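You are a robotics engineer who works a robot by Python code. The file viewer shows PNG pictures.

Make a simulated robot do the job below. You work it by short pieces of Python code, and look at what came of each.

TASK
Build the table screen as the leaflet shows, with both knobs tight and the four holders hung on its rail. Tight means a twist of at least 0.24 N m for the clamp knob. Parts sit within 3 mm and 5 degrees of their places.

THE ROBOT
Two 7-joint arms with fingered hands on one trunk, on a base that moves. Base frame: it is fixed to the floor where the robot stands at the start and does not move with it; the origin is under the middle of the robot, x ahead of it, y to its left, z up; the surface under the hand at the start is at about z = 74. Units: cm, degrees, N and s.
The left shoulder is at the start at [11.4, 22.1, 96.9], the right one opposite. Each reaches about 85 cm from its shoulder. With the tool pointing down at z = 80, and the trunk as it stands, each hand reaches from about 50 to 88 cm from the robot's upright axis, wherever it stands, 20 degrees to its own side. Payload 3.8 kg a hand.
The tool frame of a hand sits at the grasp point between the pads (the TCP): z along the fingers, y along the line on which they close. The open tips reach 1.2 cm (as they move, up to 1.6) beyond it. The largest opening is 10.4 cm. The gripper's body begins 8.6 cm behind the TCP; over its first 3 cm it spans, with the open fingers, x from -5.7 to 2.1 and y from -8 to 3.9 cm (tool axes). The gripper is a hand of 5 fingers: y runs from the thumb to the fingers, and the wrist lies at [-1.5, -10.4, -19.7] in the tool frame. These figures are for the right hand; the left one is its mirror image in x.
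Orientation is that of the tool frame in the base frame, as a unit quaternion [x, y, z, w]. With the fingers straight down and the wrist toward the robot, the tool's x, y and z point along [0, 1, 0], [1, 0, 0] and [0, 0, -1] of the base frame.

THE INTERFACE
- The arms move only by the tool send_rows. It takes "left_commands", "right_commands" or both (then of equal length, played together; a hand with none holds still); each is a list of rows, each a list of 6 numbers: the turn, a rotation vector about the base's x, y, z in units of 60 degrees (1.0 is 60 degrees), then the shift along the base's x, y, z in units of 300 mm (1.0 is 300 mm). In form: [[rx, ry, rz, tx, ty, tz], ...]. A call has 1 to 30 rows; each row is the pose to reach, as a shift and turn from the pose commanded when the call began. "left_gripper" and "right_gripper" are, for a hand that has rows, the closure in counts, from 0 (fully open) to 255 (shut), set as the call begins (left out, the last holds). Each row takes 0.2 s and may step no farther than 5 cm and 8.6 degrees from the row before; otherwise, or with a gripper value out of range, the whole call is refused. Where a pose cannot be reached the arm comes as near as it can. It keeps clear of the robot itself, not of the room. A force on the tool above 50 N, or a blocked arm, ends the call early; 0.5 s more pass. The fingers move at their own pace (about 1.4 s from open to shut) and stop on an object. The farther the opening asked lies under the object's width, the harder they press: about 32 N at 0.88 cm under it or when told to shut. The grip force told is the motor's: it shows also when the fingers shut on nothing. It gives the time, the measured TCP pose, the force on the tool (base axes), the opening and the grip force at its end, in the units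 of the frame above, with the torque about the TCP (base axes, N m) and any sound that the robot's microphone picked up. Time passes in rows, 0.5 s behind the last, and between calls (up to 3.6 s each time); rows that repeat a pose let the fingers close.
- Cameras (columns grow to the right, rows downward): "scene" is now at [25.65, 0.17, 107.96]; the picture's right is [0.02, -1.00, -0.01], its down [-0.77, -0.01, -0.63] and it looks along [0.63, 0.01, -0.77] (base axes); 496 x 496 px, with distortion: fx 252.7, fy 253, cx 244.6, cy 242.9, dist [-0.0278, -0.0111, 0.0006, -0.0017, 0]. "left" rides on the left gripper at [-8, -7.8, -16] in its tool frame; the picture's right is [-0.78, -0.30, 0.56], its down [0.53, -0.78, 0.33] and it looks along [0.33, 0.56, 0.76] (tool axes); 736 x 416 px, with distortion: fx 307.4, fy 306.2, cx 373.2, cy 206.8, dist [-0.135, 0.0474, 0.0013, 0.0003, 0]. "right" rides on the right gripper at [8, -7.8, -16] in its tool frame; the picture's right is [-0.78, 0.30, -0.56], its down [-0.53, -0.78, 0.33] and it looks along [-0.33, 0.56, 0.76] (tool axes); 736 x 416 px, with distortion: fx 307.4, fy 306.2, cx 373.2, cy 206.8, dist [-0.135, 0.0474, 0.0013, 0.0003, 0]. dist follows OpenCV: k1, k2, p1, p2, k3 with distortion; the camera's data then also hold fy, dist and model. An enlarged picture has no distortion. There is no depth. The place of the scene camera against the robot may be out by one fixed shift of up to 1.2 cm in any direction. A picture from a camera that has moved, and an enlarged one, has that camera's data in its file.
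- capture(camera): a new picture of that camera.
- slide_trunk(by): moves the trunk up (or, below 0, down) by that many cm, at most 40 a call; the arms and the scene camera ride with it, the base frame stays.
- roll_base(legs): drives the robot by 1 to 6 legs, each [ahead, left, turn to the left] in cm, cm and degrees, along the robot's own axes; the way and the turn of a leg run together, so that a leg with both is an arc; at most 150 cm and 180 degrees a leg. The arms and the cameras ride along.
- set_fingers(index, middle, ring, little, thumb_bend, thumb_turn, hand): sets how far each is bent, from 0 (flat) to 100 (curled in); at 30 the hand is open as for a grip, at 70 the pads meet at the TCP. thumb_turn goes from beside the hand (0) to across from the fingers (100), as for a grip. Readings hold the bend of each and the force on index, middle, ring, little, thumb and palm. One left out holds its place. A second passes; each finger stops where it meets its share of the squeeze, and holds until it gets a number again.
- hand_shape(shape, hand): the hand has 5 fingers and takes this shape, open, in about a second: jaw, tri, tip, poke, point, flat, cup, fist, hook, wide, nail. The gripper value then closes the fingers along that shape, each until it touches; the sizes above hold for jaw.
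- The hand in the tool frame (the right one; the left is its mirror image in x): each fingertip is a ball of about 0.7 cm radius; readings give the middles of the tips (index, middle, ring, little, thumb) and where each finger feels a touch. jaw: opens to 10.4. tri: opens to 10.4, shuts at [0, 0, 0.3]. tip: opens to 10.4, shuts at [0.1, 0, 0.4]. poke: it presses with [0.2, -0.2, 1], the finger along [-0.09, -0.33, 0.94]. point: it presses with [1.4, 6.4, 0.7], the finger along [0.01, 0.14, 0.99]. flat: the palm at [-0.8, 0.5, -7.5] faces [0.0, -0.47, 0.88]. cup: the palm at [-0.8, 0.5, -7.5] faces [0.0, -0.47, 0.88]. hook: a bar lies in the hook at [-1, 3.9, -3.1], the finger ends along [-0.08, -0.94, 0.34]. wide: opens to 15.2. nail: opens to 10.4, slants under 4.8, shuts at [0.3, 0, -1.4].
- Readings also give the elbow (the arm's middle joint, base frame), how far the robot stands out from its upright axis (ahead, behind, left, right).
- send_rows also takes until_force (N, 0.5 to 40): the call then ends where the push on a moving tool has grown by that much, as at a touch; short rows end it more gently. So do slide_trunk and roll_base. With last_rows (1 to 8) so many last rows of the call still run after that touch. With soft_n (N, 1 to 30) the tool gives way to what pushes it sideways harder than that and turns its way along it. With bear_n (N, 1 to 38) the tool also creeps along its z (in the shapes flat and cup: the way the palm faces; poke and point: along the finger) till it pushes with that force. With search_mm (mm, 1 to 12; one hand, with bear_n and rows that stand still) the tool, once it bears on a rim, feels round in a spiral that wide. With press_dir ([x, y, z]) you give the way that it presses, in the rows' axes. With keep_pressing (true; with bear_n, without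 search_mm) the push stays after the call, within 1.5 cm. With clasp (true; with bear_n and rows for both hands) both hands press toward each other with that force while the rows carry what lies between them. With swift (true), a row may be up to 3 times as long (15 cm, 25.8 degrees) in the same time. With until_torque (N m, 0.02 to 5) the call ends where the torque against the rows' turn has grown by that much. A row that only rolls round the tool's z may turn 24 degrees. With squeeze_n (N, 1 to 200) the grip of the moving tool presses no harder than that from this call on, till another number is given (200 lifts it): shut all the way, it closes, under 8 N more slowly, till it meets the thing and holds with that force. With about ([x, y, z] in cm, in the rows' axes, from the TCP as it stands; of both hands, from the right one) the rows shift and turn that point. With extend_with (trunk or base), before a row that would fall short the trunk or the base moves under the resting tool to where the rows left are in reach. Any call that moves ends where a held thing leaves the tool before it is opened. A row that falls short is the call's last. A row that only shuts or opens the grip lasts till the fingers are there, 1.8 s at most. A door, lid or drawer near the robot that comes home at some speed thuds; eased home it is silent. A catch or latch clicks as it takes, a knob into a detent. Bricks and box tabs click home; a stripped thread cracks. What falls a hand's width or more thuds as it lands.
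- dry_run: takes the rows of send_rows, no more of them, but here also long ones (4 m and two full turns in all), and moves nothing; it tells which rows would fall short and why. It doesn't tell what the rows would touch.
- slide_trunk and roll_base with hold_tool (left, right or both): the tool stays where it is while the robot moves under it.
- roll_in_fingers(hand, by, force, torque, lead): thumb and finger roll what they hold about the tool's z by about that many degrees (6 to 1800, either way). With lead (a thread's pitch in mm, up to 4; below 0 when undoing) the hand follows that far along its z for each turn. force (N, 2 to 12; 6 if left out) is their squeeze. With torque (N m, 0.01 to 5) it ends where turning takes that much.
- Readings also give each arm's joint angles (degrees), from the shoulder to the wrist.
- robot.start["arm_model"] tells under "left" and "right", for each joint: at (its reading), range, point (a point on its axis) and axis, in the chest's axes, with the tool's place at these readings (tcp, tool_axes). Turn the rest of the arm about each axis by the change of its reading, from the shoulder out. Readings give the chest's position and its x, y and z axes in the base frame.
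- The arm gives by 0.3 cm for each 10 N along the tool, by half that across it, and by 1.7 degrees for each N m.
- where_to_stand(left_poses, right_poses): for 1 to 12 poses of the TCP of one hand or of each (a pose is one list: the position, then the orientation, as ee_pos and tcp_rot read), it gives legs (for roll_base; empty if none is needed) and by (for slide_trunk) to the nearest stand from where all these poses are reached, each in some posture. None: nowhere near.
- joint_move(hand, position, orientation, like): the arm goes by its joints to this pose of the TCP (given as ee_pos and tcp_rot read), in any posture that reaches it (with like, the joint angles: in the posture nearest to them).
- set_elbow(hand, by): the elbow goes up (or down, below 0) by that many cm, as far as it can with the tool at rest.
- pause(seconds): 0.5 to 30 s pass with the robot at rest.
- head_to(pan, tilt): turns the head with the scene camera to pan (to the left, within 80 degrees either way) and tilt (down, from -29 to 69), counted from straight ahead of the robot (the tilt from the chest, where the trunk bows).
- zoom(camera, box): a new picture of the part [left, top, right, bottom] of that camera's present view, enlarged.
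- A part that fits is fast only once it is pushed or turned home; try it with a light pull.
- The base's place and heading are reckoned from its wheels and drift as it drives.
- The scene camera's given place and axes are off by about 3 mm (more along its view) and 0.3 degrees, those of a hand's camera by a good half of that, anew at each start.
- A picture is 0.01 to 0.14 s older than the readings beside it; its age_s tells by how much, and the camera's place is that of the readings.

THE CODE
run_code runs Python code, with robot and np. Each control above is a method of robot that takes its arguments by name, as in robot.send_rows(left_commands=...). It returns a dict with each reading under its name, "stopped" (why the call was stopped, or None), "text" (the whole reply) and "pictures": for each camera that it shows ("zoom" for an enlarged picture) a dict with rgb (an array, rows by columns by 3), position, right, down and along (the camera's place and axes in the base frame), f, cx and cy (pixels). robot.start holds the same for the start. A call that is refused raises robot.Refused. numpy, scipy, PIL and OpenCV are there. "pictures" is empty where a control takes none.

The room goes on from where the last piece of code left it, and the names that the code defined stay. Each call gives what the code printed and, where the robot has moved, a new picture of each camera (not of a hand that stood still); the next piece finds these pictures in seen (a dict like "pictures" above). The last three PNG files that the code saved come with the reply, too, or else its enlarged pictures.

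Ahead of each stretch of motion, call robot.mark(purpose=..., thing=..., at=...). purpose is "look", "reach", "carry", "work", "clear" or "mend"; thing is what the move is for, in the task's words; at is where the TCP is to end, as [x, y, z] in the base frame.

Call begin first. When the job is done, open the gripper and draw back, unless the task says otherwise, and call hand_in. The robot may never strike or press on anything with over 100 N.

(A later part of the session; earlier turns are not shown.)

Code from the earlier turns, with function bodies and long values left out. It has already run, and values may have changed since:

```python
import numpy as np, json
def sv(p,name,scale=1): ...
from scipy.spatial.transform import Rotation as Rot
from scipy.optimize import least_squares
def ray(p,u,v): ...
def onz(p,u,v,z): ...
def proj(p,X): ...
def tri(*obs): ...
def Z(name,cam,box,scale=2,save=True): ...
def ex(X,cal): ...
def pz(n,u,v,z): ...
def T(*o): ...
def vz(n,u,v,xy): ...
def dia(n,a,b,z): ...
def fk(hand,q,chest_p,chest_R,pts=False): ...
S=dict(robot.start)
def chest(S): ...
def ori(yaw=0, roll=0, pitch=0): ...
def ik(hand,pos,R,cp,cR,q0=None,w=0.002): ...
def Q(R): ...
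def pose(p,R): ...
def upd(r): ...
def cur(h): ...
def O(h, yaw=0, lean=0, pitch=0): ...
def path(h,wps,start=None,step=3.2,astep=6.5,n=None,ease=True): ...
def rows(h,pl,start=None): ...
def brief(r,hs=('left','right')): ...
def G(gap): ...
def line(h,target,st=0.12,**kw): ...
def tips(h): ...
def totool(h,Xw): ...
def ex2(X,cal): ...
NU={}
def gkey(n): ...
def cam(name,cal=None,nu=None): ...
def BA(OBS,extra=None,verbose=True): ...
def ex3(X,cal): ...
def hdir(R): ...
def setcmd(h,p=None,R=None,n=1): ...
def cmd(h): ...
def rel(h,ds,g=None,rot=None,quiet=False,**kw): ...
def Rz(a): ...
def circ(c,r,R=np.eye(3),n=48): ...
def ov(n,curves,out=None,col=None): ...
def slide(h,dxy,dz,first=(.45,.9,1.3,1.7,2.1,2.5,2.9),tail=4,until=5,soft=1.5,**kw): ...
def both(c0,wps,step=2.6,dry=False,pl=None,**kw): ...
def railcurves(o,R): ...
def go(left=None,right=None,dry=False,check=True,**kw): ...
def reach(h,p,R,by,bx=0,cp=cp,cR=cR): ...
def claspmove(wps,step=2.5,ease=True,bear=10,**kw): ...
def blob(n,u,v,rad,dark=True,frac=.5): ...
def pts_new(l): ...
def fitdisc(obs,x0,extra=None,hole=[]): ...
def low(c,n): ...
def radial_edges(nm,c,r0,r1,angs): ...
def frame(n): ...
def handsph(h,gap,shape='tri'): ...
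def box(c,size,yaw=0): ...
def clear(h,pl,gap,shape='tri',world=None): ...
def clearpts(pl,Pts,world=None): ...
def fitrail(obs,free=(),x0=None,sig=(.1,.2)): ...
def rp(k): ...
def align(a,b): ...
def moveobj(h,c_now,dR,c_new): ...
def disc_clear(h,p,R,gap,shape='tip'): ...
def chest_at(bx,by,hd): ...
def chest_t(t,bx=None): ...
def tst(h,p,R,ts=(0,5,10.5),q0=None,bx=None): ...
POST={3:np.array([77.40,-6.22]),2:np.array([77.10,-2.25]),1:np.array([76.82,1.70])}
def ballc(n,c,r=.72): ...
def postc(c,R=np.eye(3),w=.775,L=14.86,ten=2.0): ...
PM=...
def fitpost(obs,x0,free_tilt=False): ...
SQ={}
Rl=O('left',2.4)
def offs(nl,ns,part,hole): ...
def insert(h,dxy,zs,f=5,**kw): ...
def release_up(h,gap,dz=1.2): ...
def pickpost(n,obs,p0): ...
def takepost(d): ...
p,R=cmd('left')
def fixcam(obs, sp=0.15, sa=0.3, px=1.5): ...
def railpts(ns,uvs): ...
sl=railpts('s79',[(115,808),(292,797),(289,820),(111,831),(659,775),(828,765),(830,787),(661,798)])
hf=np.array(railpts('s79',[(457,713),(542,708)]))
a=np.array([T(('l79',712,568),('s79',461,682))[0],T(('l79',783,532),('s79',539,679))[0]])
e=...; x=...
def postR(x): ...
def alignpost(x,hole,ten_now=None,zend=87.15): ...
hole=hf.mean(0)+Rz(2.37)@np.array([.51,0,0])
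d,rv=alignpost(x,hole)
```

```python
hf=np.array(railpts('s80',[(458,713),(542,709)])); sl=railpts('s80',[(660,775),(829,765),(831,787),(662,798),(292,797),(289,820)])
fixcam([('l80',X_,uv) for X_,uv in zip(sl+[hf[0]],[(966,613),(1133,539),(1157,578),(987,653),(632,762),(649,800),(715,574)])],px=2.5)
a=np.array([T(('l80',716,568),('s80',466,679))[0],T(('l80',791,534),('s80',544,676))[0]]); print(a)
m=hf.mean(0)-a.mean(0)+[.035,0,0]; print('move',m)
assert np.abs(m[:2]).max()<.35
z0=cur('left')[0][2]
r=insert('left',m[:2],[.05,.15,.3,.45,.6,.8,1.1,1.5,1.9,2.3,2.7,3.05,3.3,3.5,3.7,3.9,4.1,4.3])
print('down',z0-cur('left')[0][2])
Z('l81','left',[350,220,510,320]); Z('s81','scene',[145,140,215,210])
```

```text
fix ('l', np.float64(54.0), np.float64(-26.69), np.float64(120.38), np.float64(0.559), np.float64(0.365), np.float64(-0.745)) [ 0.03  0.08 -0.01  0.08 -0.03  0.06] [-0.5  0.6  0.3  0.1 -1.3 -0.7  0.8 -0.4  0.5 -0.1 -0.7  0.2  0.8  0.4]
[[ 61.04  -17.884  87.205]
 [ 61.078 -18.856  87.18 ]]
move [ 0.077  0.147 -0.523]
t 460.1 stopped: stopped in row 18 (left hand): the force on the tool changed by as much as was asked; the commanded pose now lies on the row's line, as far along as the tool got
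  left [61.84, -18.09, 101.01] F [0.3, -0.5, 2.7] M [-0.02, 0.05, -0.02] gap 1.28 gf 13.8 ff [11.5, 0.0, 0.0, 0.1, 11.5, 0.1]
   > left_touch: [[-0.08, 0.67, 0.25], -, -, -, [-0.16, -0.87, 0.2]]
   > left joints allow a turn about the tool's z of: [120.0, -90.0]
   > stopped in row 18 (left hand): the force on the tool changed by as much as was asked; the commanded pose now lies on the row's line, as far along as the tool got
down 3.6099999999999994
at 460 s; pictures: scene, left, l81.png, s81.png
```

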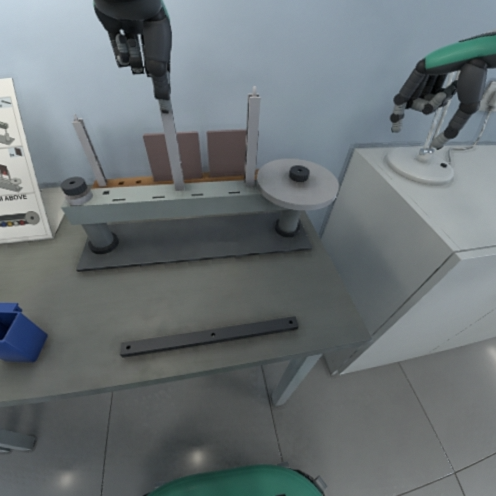

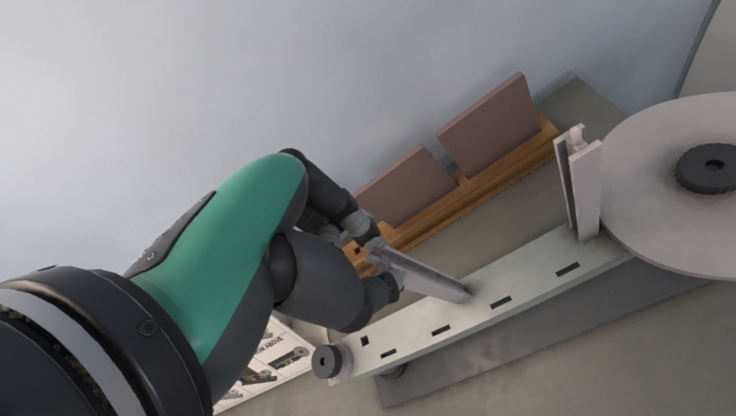

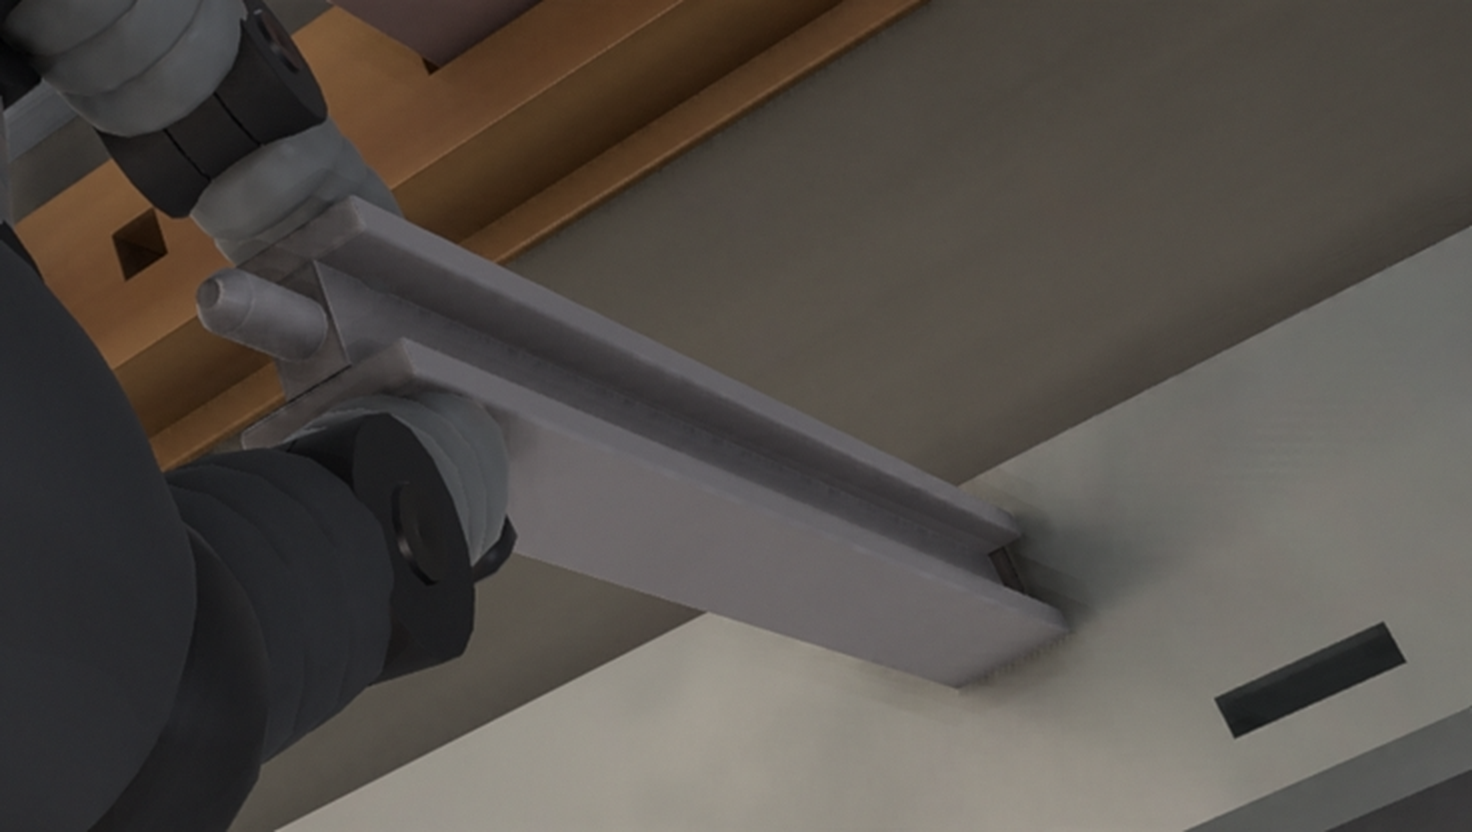

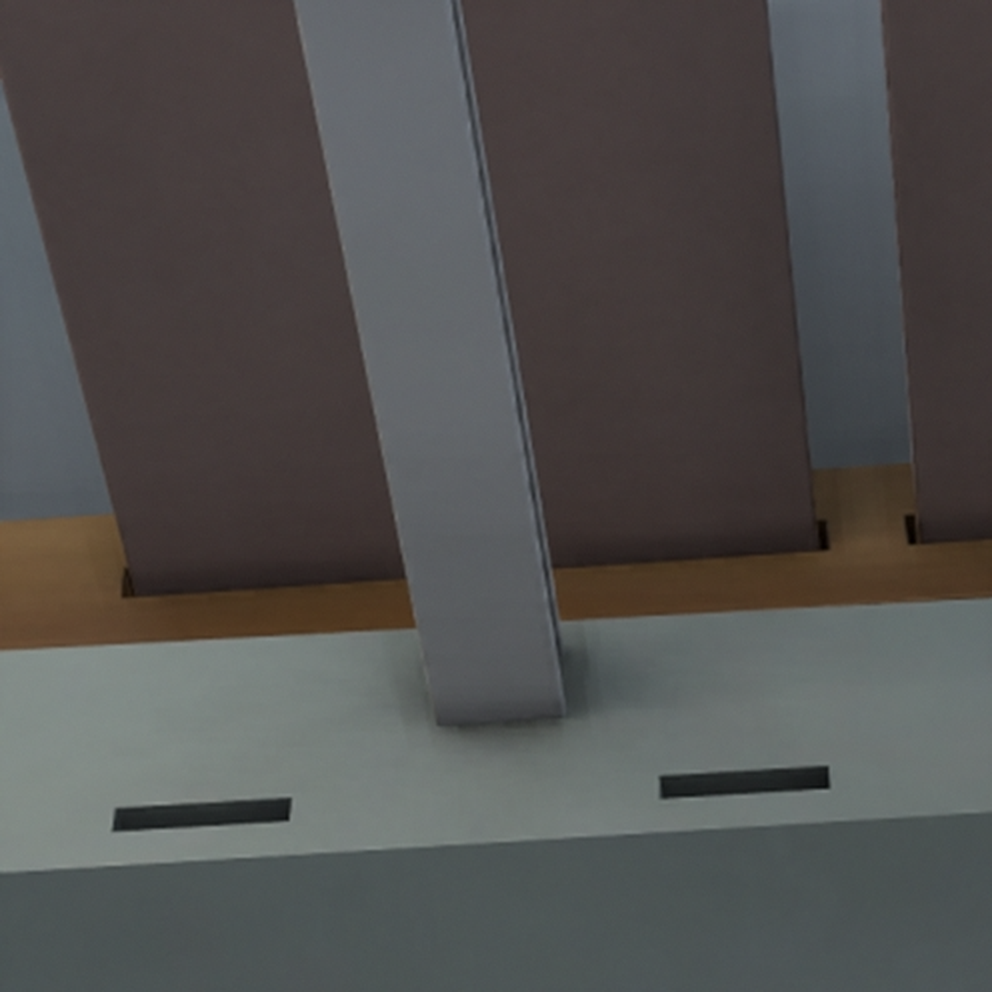

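```python
print(pz('s81',436,726,86.67),pz('s81',565,717,86.67),'expect x',SQ[2][0]-.775)
robot.mark(purpose='clear',thing='second post',at=[62.5,-17,105])
release_up('left',3.0)
robot.mark(purpose='reach',thing='third post',at=[76.8,1.7,92.3])
p,R=cmd('left')
r=go(left=[(p+[0,0.3,2.6],O('left',2.6)),(np.array([66,-12,104.5]),O('left',3)),(np.array([75.3,0,98.6]),O('left',3.6)),(np.r_[POST[1]+[.15,.05],95.6],O('left',3.8))],step=3.4)
Z('l82','left',[350,220,490,320]); Z('s82','scene',[45,85,125,165],save=False)
t=tips('left'); ov('s82',[ballc('s82',t[0]),ballc('s82',t[4])]+postc(np.r_[POST[1],92.88],Rz(4)))
```

```text
[ 60.834 -17.467  86.67 ] [ 60.935 -19.046  86.67 ] expect x 60.883281514069374
t 465.0 stopped: None
  left [76.85, 1.98, 95.35] F [0.6, 0.4, -0.1] M [-0.01, 0.02, -0.01] gap 3.05 gf 0.0 ff [0.1, 0.0, 0.0, 0.1, 0.0, 0.1]
   > left joints allow a turn about the tool's z of: [40.0, -50.0]
  err left [-0.12  0.23 -0.25] 0.19 q [111.4, 27.3, -69.3, 50.5, 62.9, -75.4, 23.7]
at 465 s; pictures: scene, left, l82.png, s82_o.png
```

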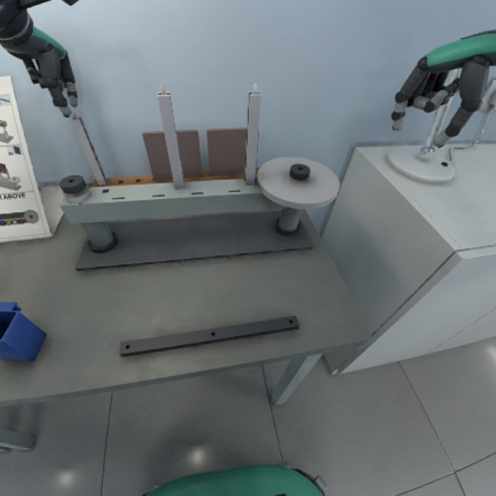

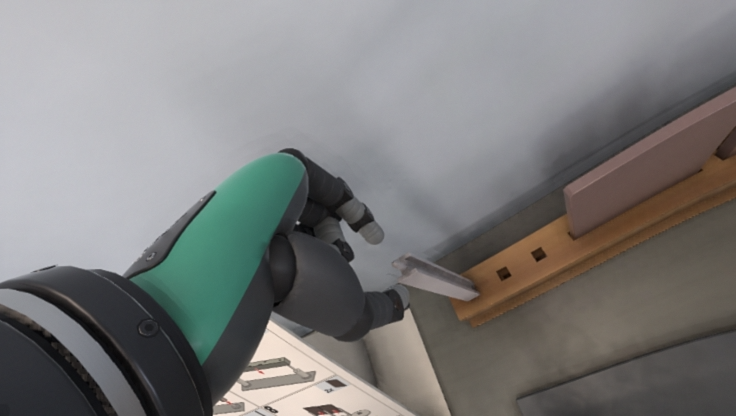

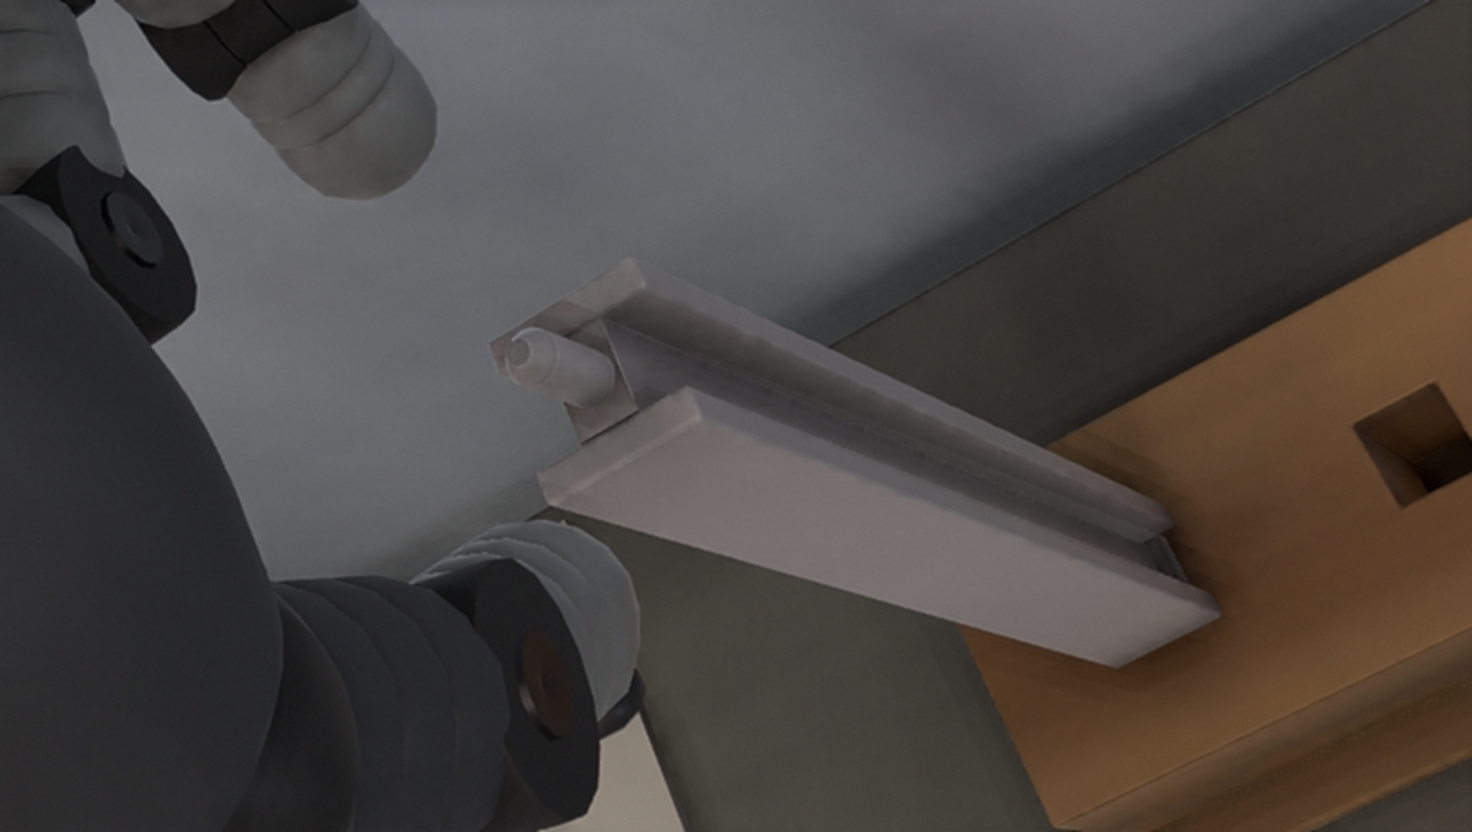

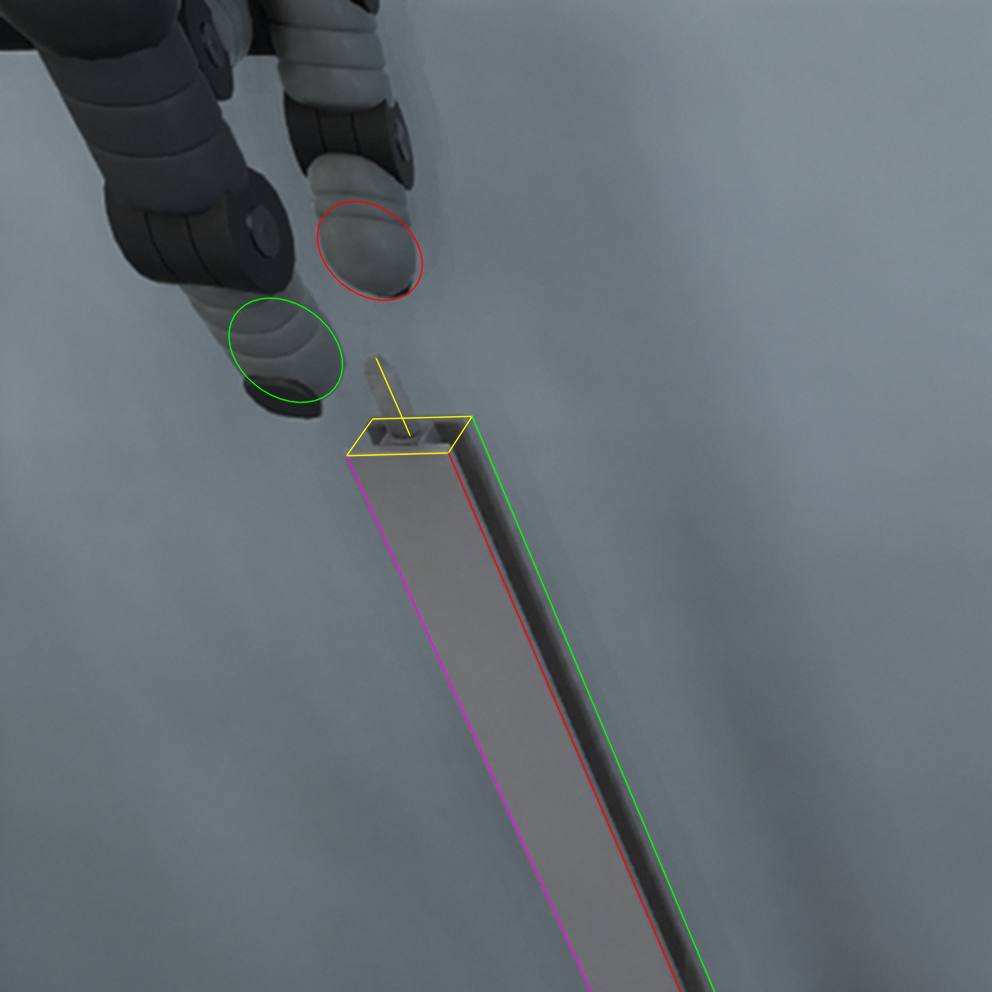

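```python
d=pickpost('l82',dict(FLt=(551,506),FRt=(703,420),BRt=(633,258),tip=(519,351),FLb=(1117,667),FRb=(1222,615)),POST[1])
d2=np.r_[POST[1]+[.05,.08]-(cur('left')[0][:2]+cmd('left')[0][:2])/2,d[2]]; print(d2)
d=(d+d2)/2; assert np.abs(d[:2]).max()<.5
takepost(d)
robot.mark(purpose='carry',thing='third post',at=[61.15,-5.73,101.0])
r=rel('left',[[0,0,z] for z in (.3,.9,1.8,2.9,4.2)],quiet=True)
p,R=cmd('left')
r=go(left=[(p+[-1.0,-0.8,3.3],O('left',3.6)),(np.array([69.5,-4.2,105.6]),O('left',3)),(np.array([63.3,-5.7,106.0]),Rl),(np.r_[SQ[1][:2],105.0],Rl)],step=2.6)
Z('l83t','left',[350,220,510,320]); Z('s83','scene',[70,145,140,215]); Z('s83t','scene',[30,55,100,125])
```

```text
[76.91  1.69 92.93  3.83  0.    0.  ] [-0.5 -0.6 -1.2 -0.4  0.3 -0.4  0.5  2.4  0.  -0.7  1.3 -1. ] [-0.3   0.04  2.42]
d [ 0.2  -0.2  -3.16]
[-0.01  -0.142 -3.162]
t 468.5 stopped: None
  left [77.21, 1.76, 92.15] F [0.5, 0.6, -1.2] M [0.02, -0.06, 0.0] gap 1.23 gf 13.6 ff [13.1, 0.1, 0.1, 0.1, 12.8, 0.1]
   > left_mean force: [-0.07, 0.02, -0.08]
   > left_touch: [[-0.2, 0.95, 0.36], -, -, -, [-0.09, -0.72, 0.26]]
   > right_mean force: [-0.12, 0.01, 0.2]
   > left joints allow a turn about the tool's z of: [40.0, -50.0]
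t 472.6 stopped: None
  left [61.38, -5.79, 104.91] F [0.5, -0.1, 0.6] M [0.01, 0.04, -0.01] gap 1.23 gf 13.7 ff [12.5, 0.0, 0.0, 0.0, 12.4, 0.1]
   > left_touch: [[-0.16, 0.93, 0.47], -, -, -, [-0.25, -0.68, 0.35]]
   > left joints allow a turn about the tool's z of: [110.0, -100.0]
  err left [ 0.232 -0.059 -0.09 ] 0.33 q [119.2, 39.9, -66.3, 91.8, 70.0, -97.3, 47.7]
at 473 s; pictures: scene, left, l83t.png, s83.png, s83t.png
```

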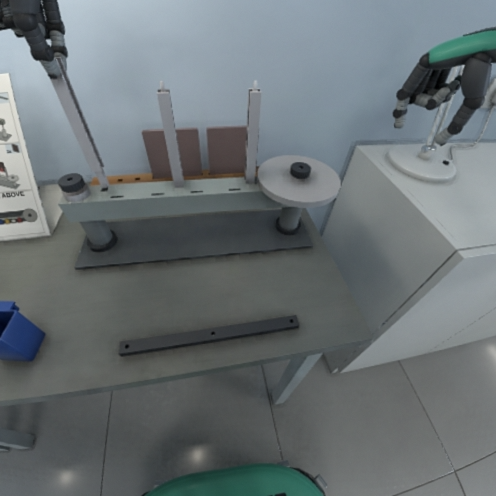

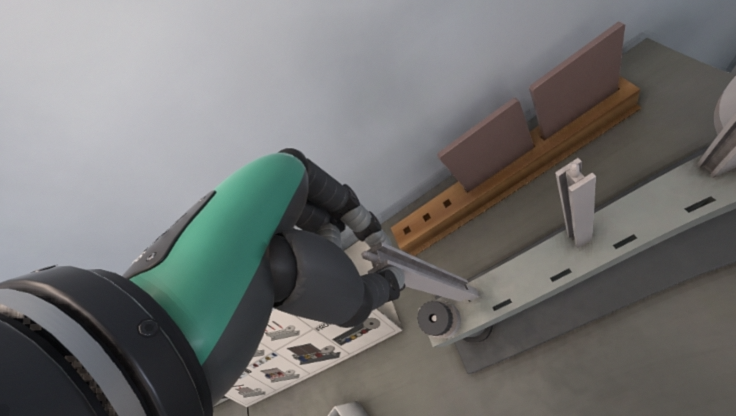

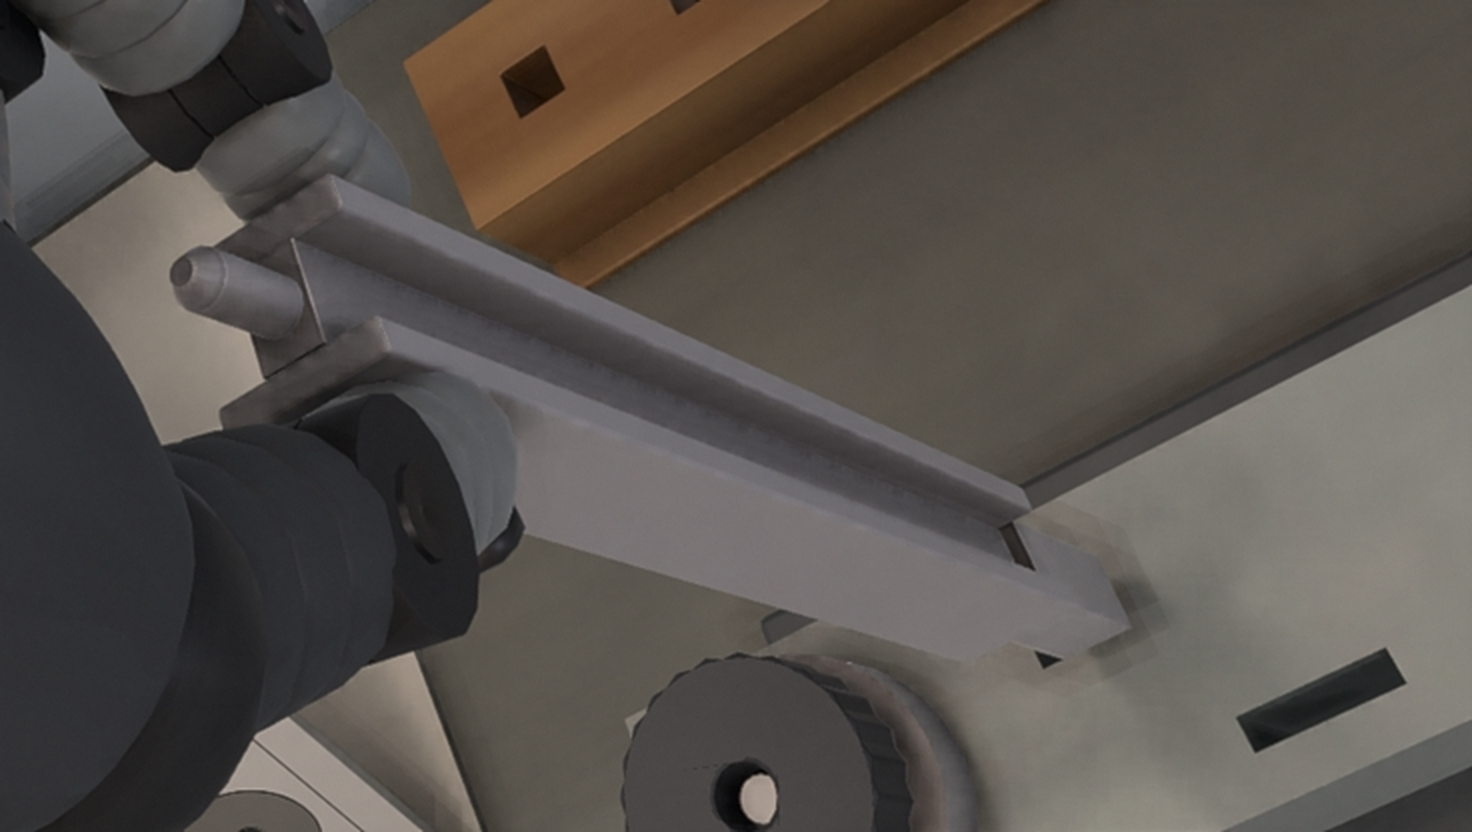

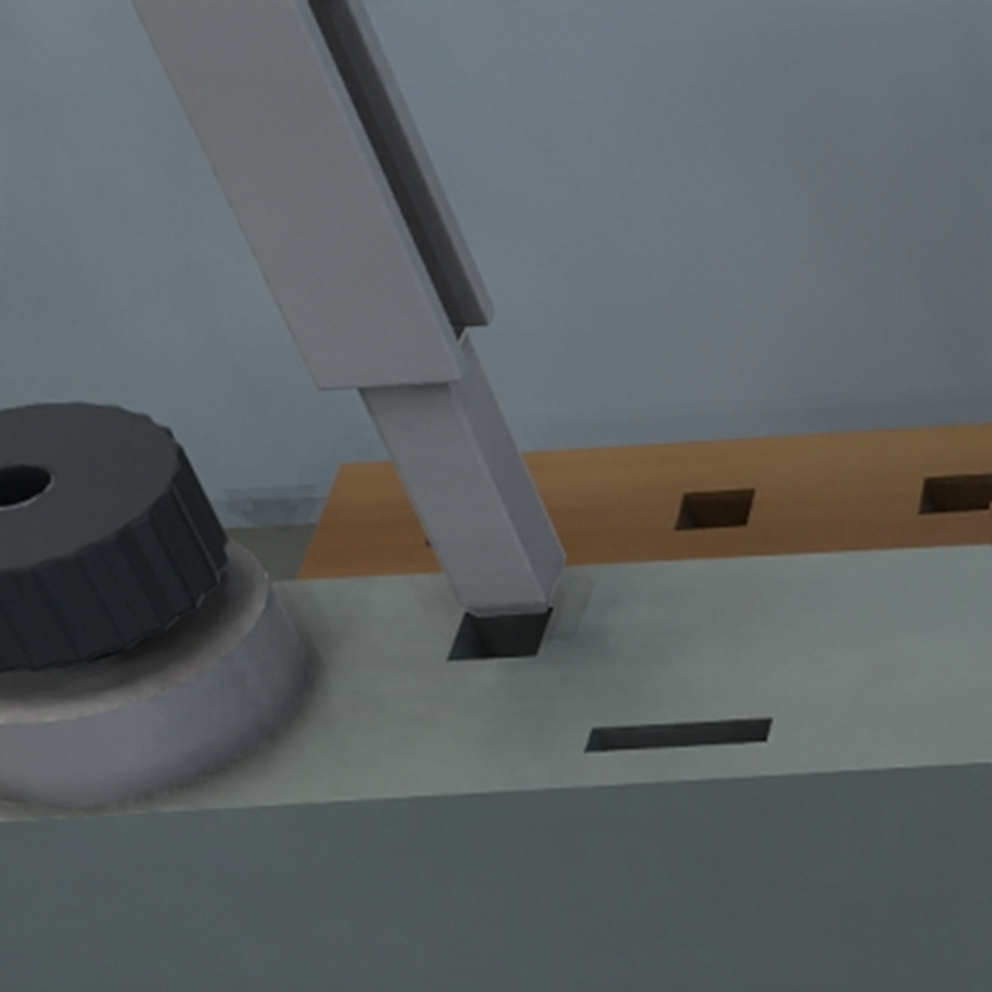

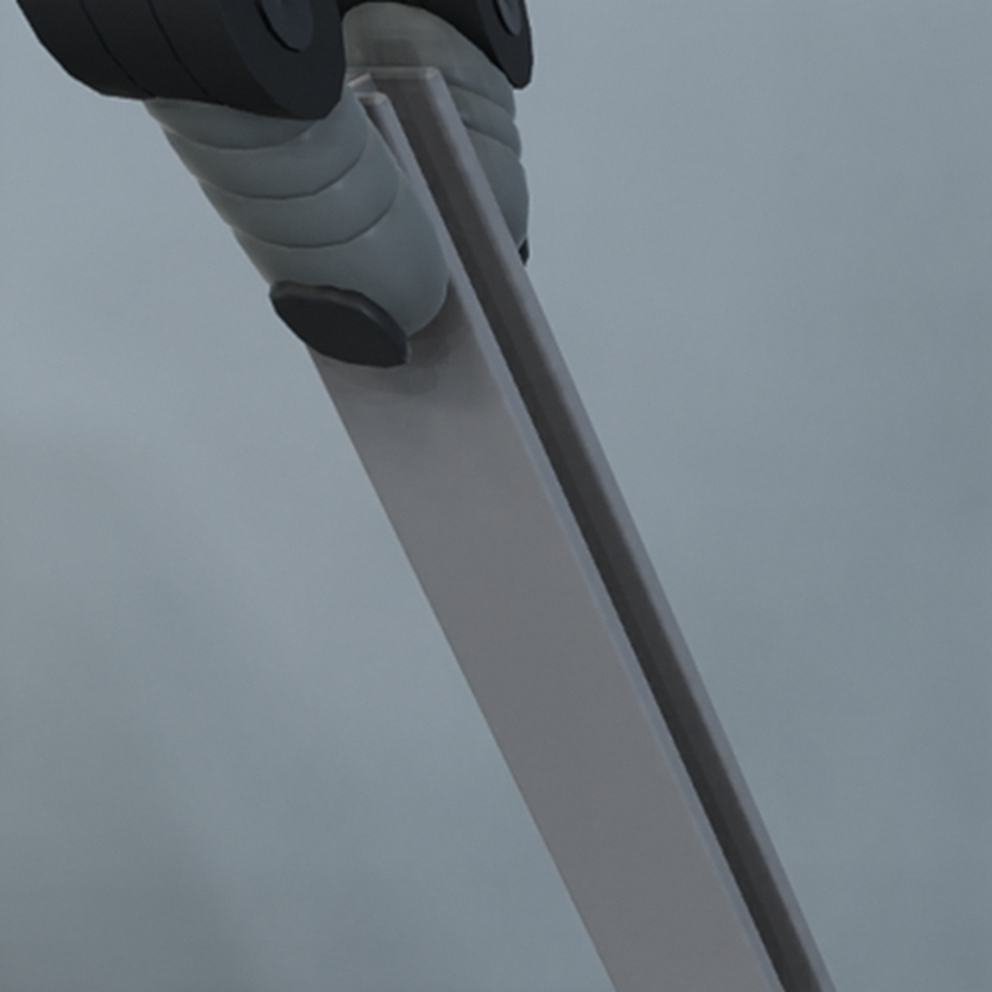

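```python
hf=np.array(railpts('s83',[(447,661),(537,655)])); sl=railpts('s83',[(593,729),(773,717),(768,741),(583,752)])
fixcam([('l83t',X_,uv) for X_,uv in zip(sl+[hf[0]],[(1236,717),(1387,647),(1407,683),(1255,752),(1043,668)])],px=2.5)
x,e=fitpost([('l83t','FRt',(390,352)),('l83t','BRt',(332,173)),('l83t','tip',(182,271)),('l83t','FLb',(969,661)),('s83t','FRt',(384,98)),('s83t','BRt',(438,68)),('s83','FLb',(319,388)),('s83','FRb',(459,380)),('l83t','tFL',(1063,659)),('l83t','tFR',(1130,626)),('s83','tFL',(463,606)),('s83','tFR',(545,602))],[61.2,-5.8,105.6,2.4,0,0],True)
print(x.round(2),e)
a=np.array([T(('l83t',1063,659),('s83',463,606))[0],T(('l83t',1130,626),('s83',545,602))[0]]); print(a,hf)
hole=hf.mean(0)+Rz(2.37)@np.array([.51,0,0]); print(hole)
d,rv=alignpost(x,hole,ten_now=a.mean(0)+Rz(2.37)@np.array([.47,0,-.08]))
assert np.linalg.norm(d)<1.2 and np.linalg.norm(rv)<5
r=rel('left',[d*s for s in (.3,.7,1)],rot=[rv*s for s in (.3,.7,1)])
Z('l84','left',[400,240,540,330]); Z('s84','scene',[70,145,140,215])
```

```text
fix ('l', np.float64(53.96), np.float64(-14.08), np.float64(120.93), np.float64(0.546), np.float64(0.357), np.float64(-0.758)) [-0.05  0.02 -0.03 -0.    0.07  0.07] [ 1.8  0.9 -1.8 -0.6  0.5 -0.9 -1.1  0.7  0.8  0.1]
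[ 61.49  -5.76 105.58   2.32  -1.53   1.7 ] [ 0.9 -3.5 -2.1  1.1  2.8  1.  -3.2  2.6 -5.   2.6  3.2  1.3 -1.9 -2.3
  2.2 -3.9  3.5 -0.5  0.2  1.2  0.1  0.5 -0.  -1.5]
[[60.484 -5.763 87.568]
 [60.522 -6.721 87.565]] [[60.647 -5.232 86.67 ]
 [60.712 -6.267 86.67 ]]
[61.189 -5.729 86.67 ]
ten [60.97 -6.22 87.49] dp [-0.3   0.03 -0.33] rot [ 1.53 -1.7   0.05]
t 473.4 stopped: None
  left [60.93, -5.74, 104.73] F [0.2, 0.1, -0.9] M [-0.03, 0.0, -0.04] gap 1.23 gf 13.9 ff [12.5, 0.0, 0.0, 0.1, 12.5, 0.1]
   > left_touch: [[-0.16, 0.91, 0.35], -, -, -, [-0.16, -0.73, 0.25]]
   > left joints allow a turn about the tool's z of: [110.0, -100.0]
at 473 s; pictures: scene, left, l84.png, s84.png
```

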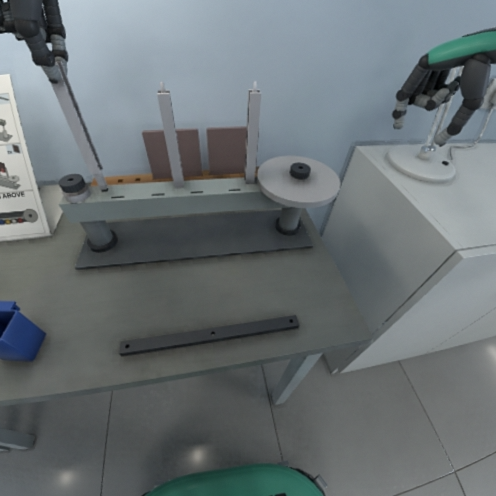

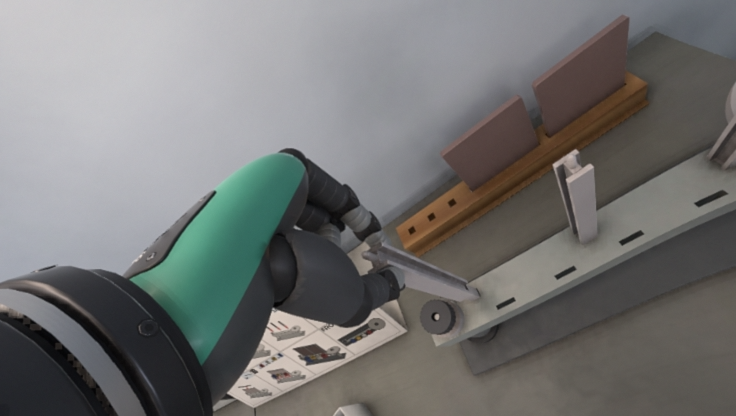

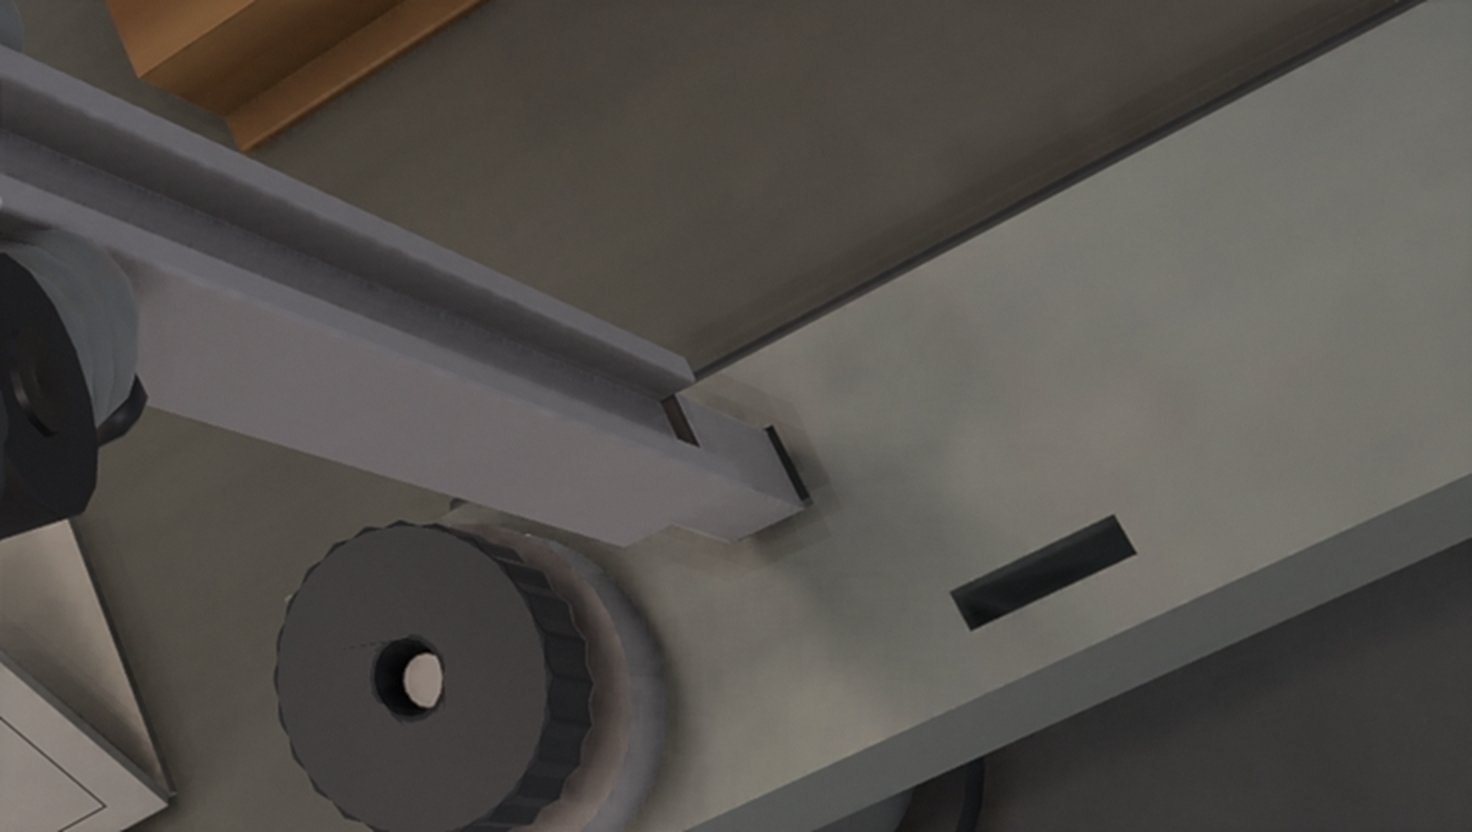

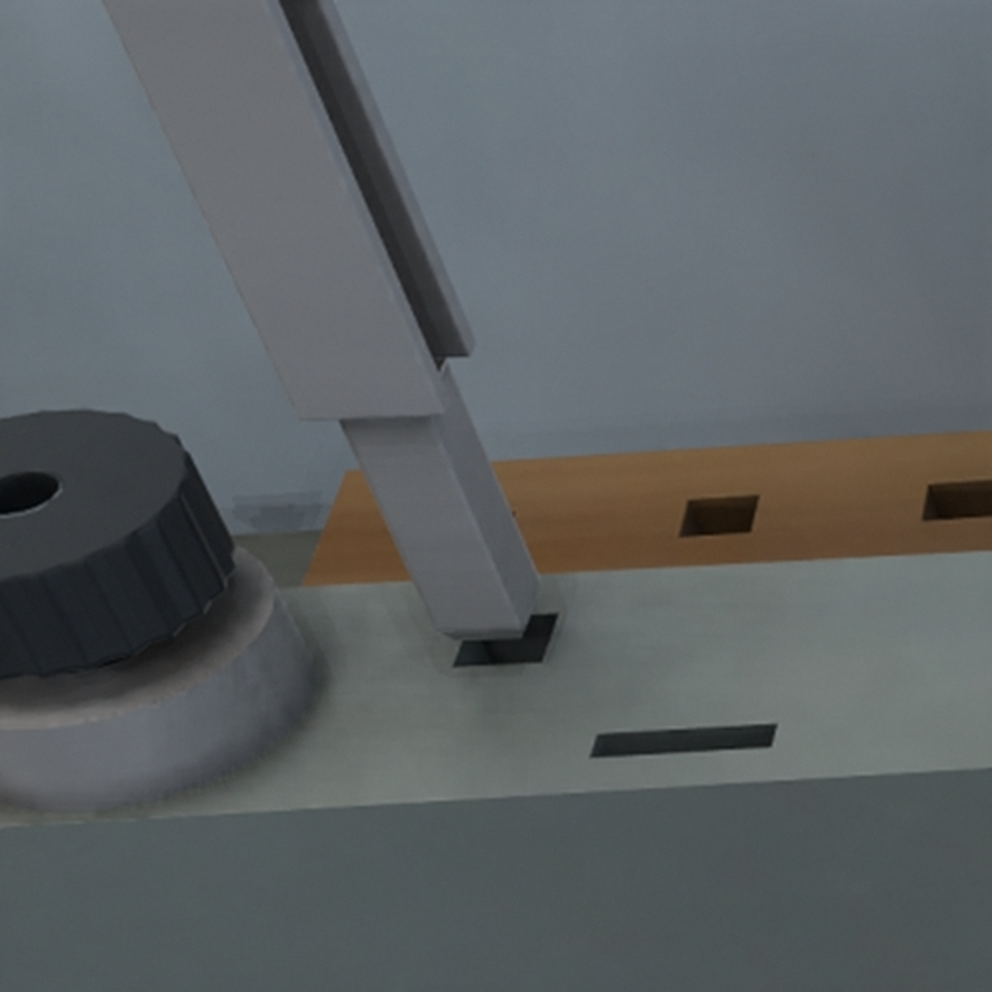

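```python
hf=np.array(railpts('s84',[(452,667),(543,661)])); sl=railpts('s84',[(598,735),(778,723),(773,747),(589,758),(559,613)])
fixcam([('l84',X_,uv) for X_,uv in zip(sl,[(950,592),(1115,515),(1138,553),(971,631),(772,426)])],px=2.5)
a=np.array([T(('l84',733,543),('s84',439,631))[0],T(('l84',803,506),('s84',521,627))[0]]); print(a)
m=hf.mean(0)-a.mean(0)+[.035,0,0]; print('move',m)
assert np.abs(m[:2]).max()<.4
z0=cur('left')[0][2]
r=insert('left',m[:2],[.05,.15,.3,.45,.6,.8,1.1,1.5,1.9,2.3,2.7,3.05,3.3,3.5,3.7,3.9,4.1,4.3])
print('down',z0-cur('left')[0][2])
Z('l85p','left',[420,10,660,210]); Z('s85','scene',[70,145,140,215]); Z('s85p','scene',[130,70,270,210])
```

```text
fix ('l', np.float64(53.18), np.float64(-14.52), np.float64(120.16), np.float64(0.563), np.float64(0.376), np.float64(-0.736)) [-0.01  0.07  0.02  0.08  0.01 -0.02] [ 1.2  1.7 -1.4 -1.2  0.5  0.  -0.9  0.7  0.4 -1.2]
[[60.443 -5.344 87.298]
 [60.507 -6.287 87.277]]
move [ 0.178  0.054 -0.618]
t 477.6 stopped: stopped in row 18 (left hand): the force on the tool changed by as much as was asked; the commanded pose now lies on the row's line, as far along as the tool got
  left [61.3, -5.71, 100.92] F [-0.2, -0.8, 1.6] M [-0.01, -0.03, 0.01] gap 1.13 gf 14.5 ff [11.9, 0.1, 0.0, 0.0, 12.0, 0.1]
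   > left_touch: [[-0.31, 0.88, 0.33], -, -, -, [-0.37, -0.75, 0.29]]
   > left joints allow a turn about the tool's z of: [120.0, -110.0]
   > stopped in row 18 (left hand): the force on the tool changed by as much as was asked; the commanded pose now lies on the row's line, as far along as the tool got
down 3.8100000000000023
at 478 s; pictures: scene, left, l85p.png, s85.png, s85p.png
```

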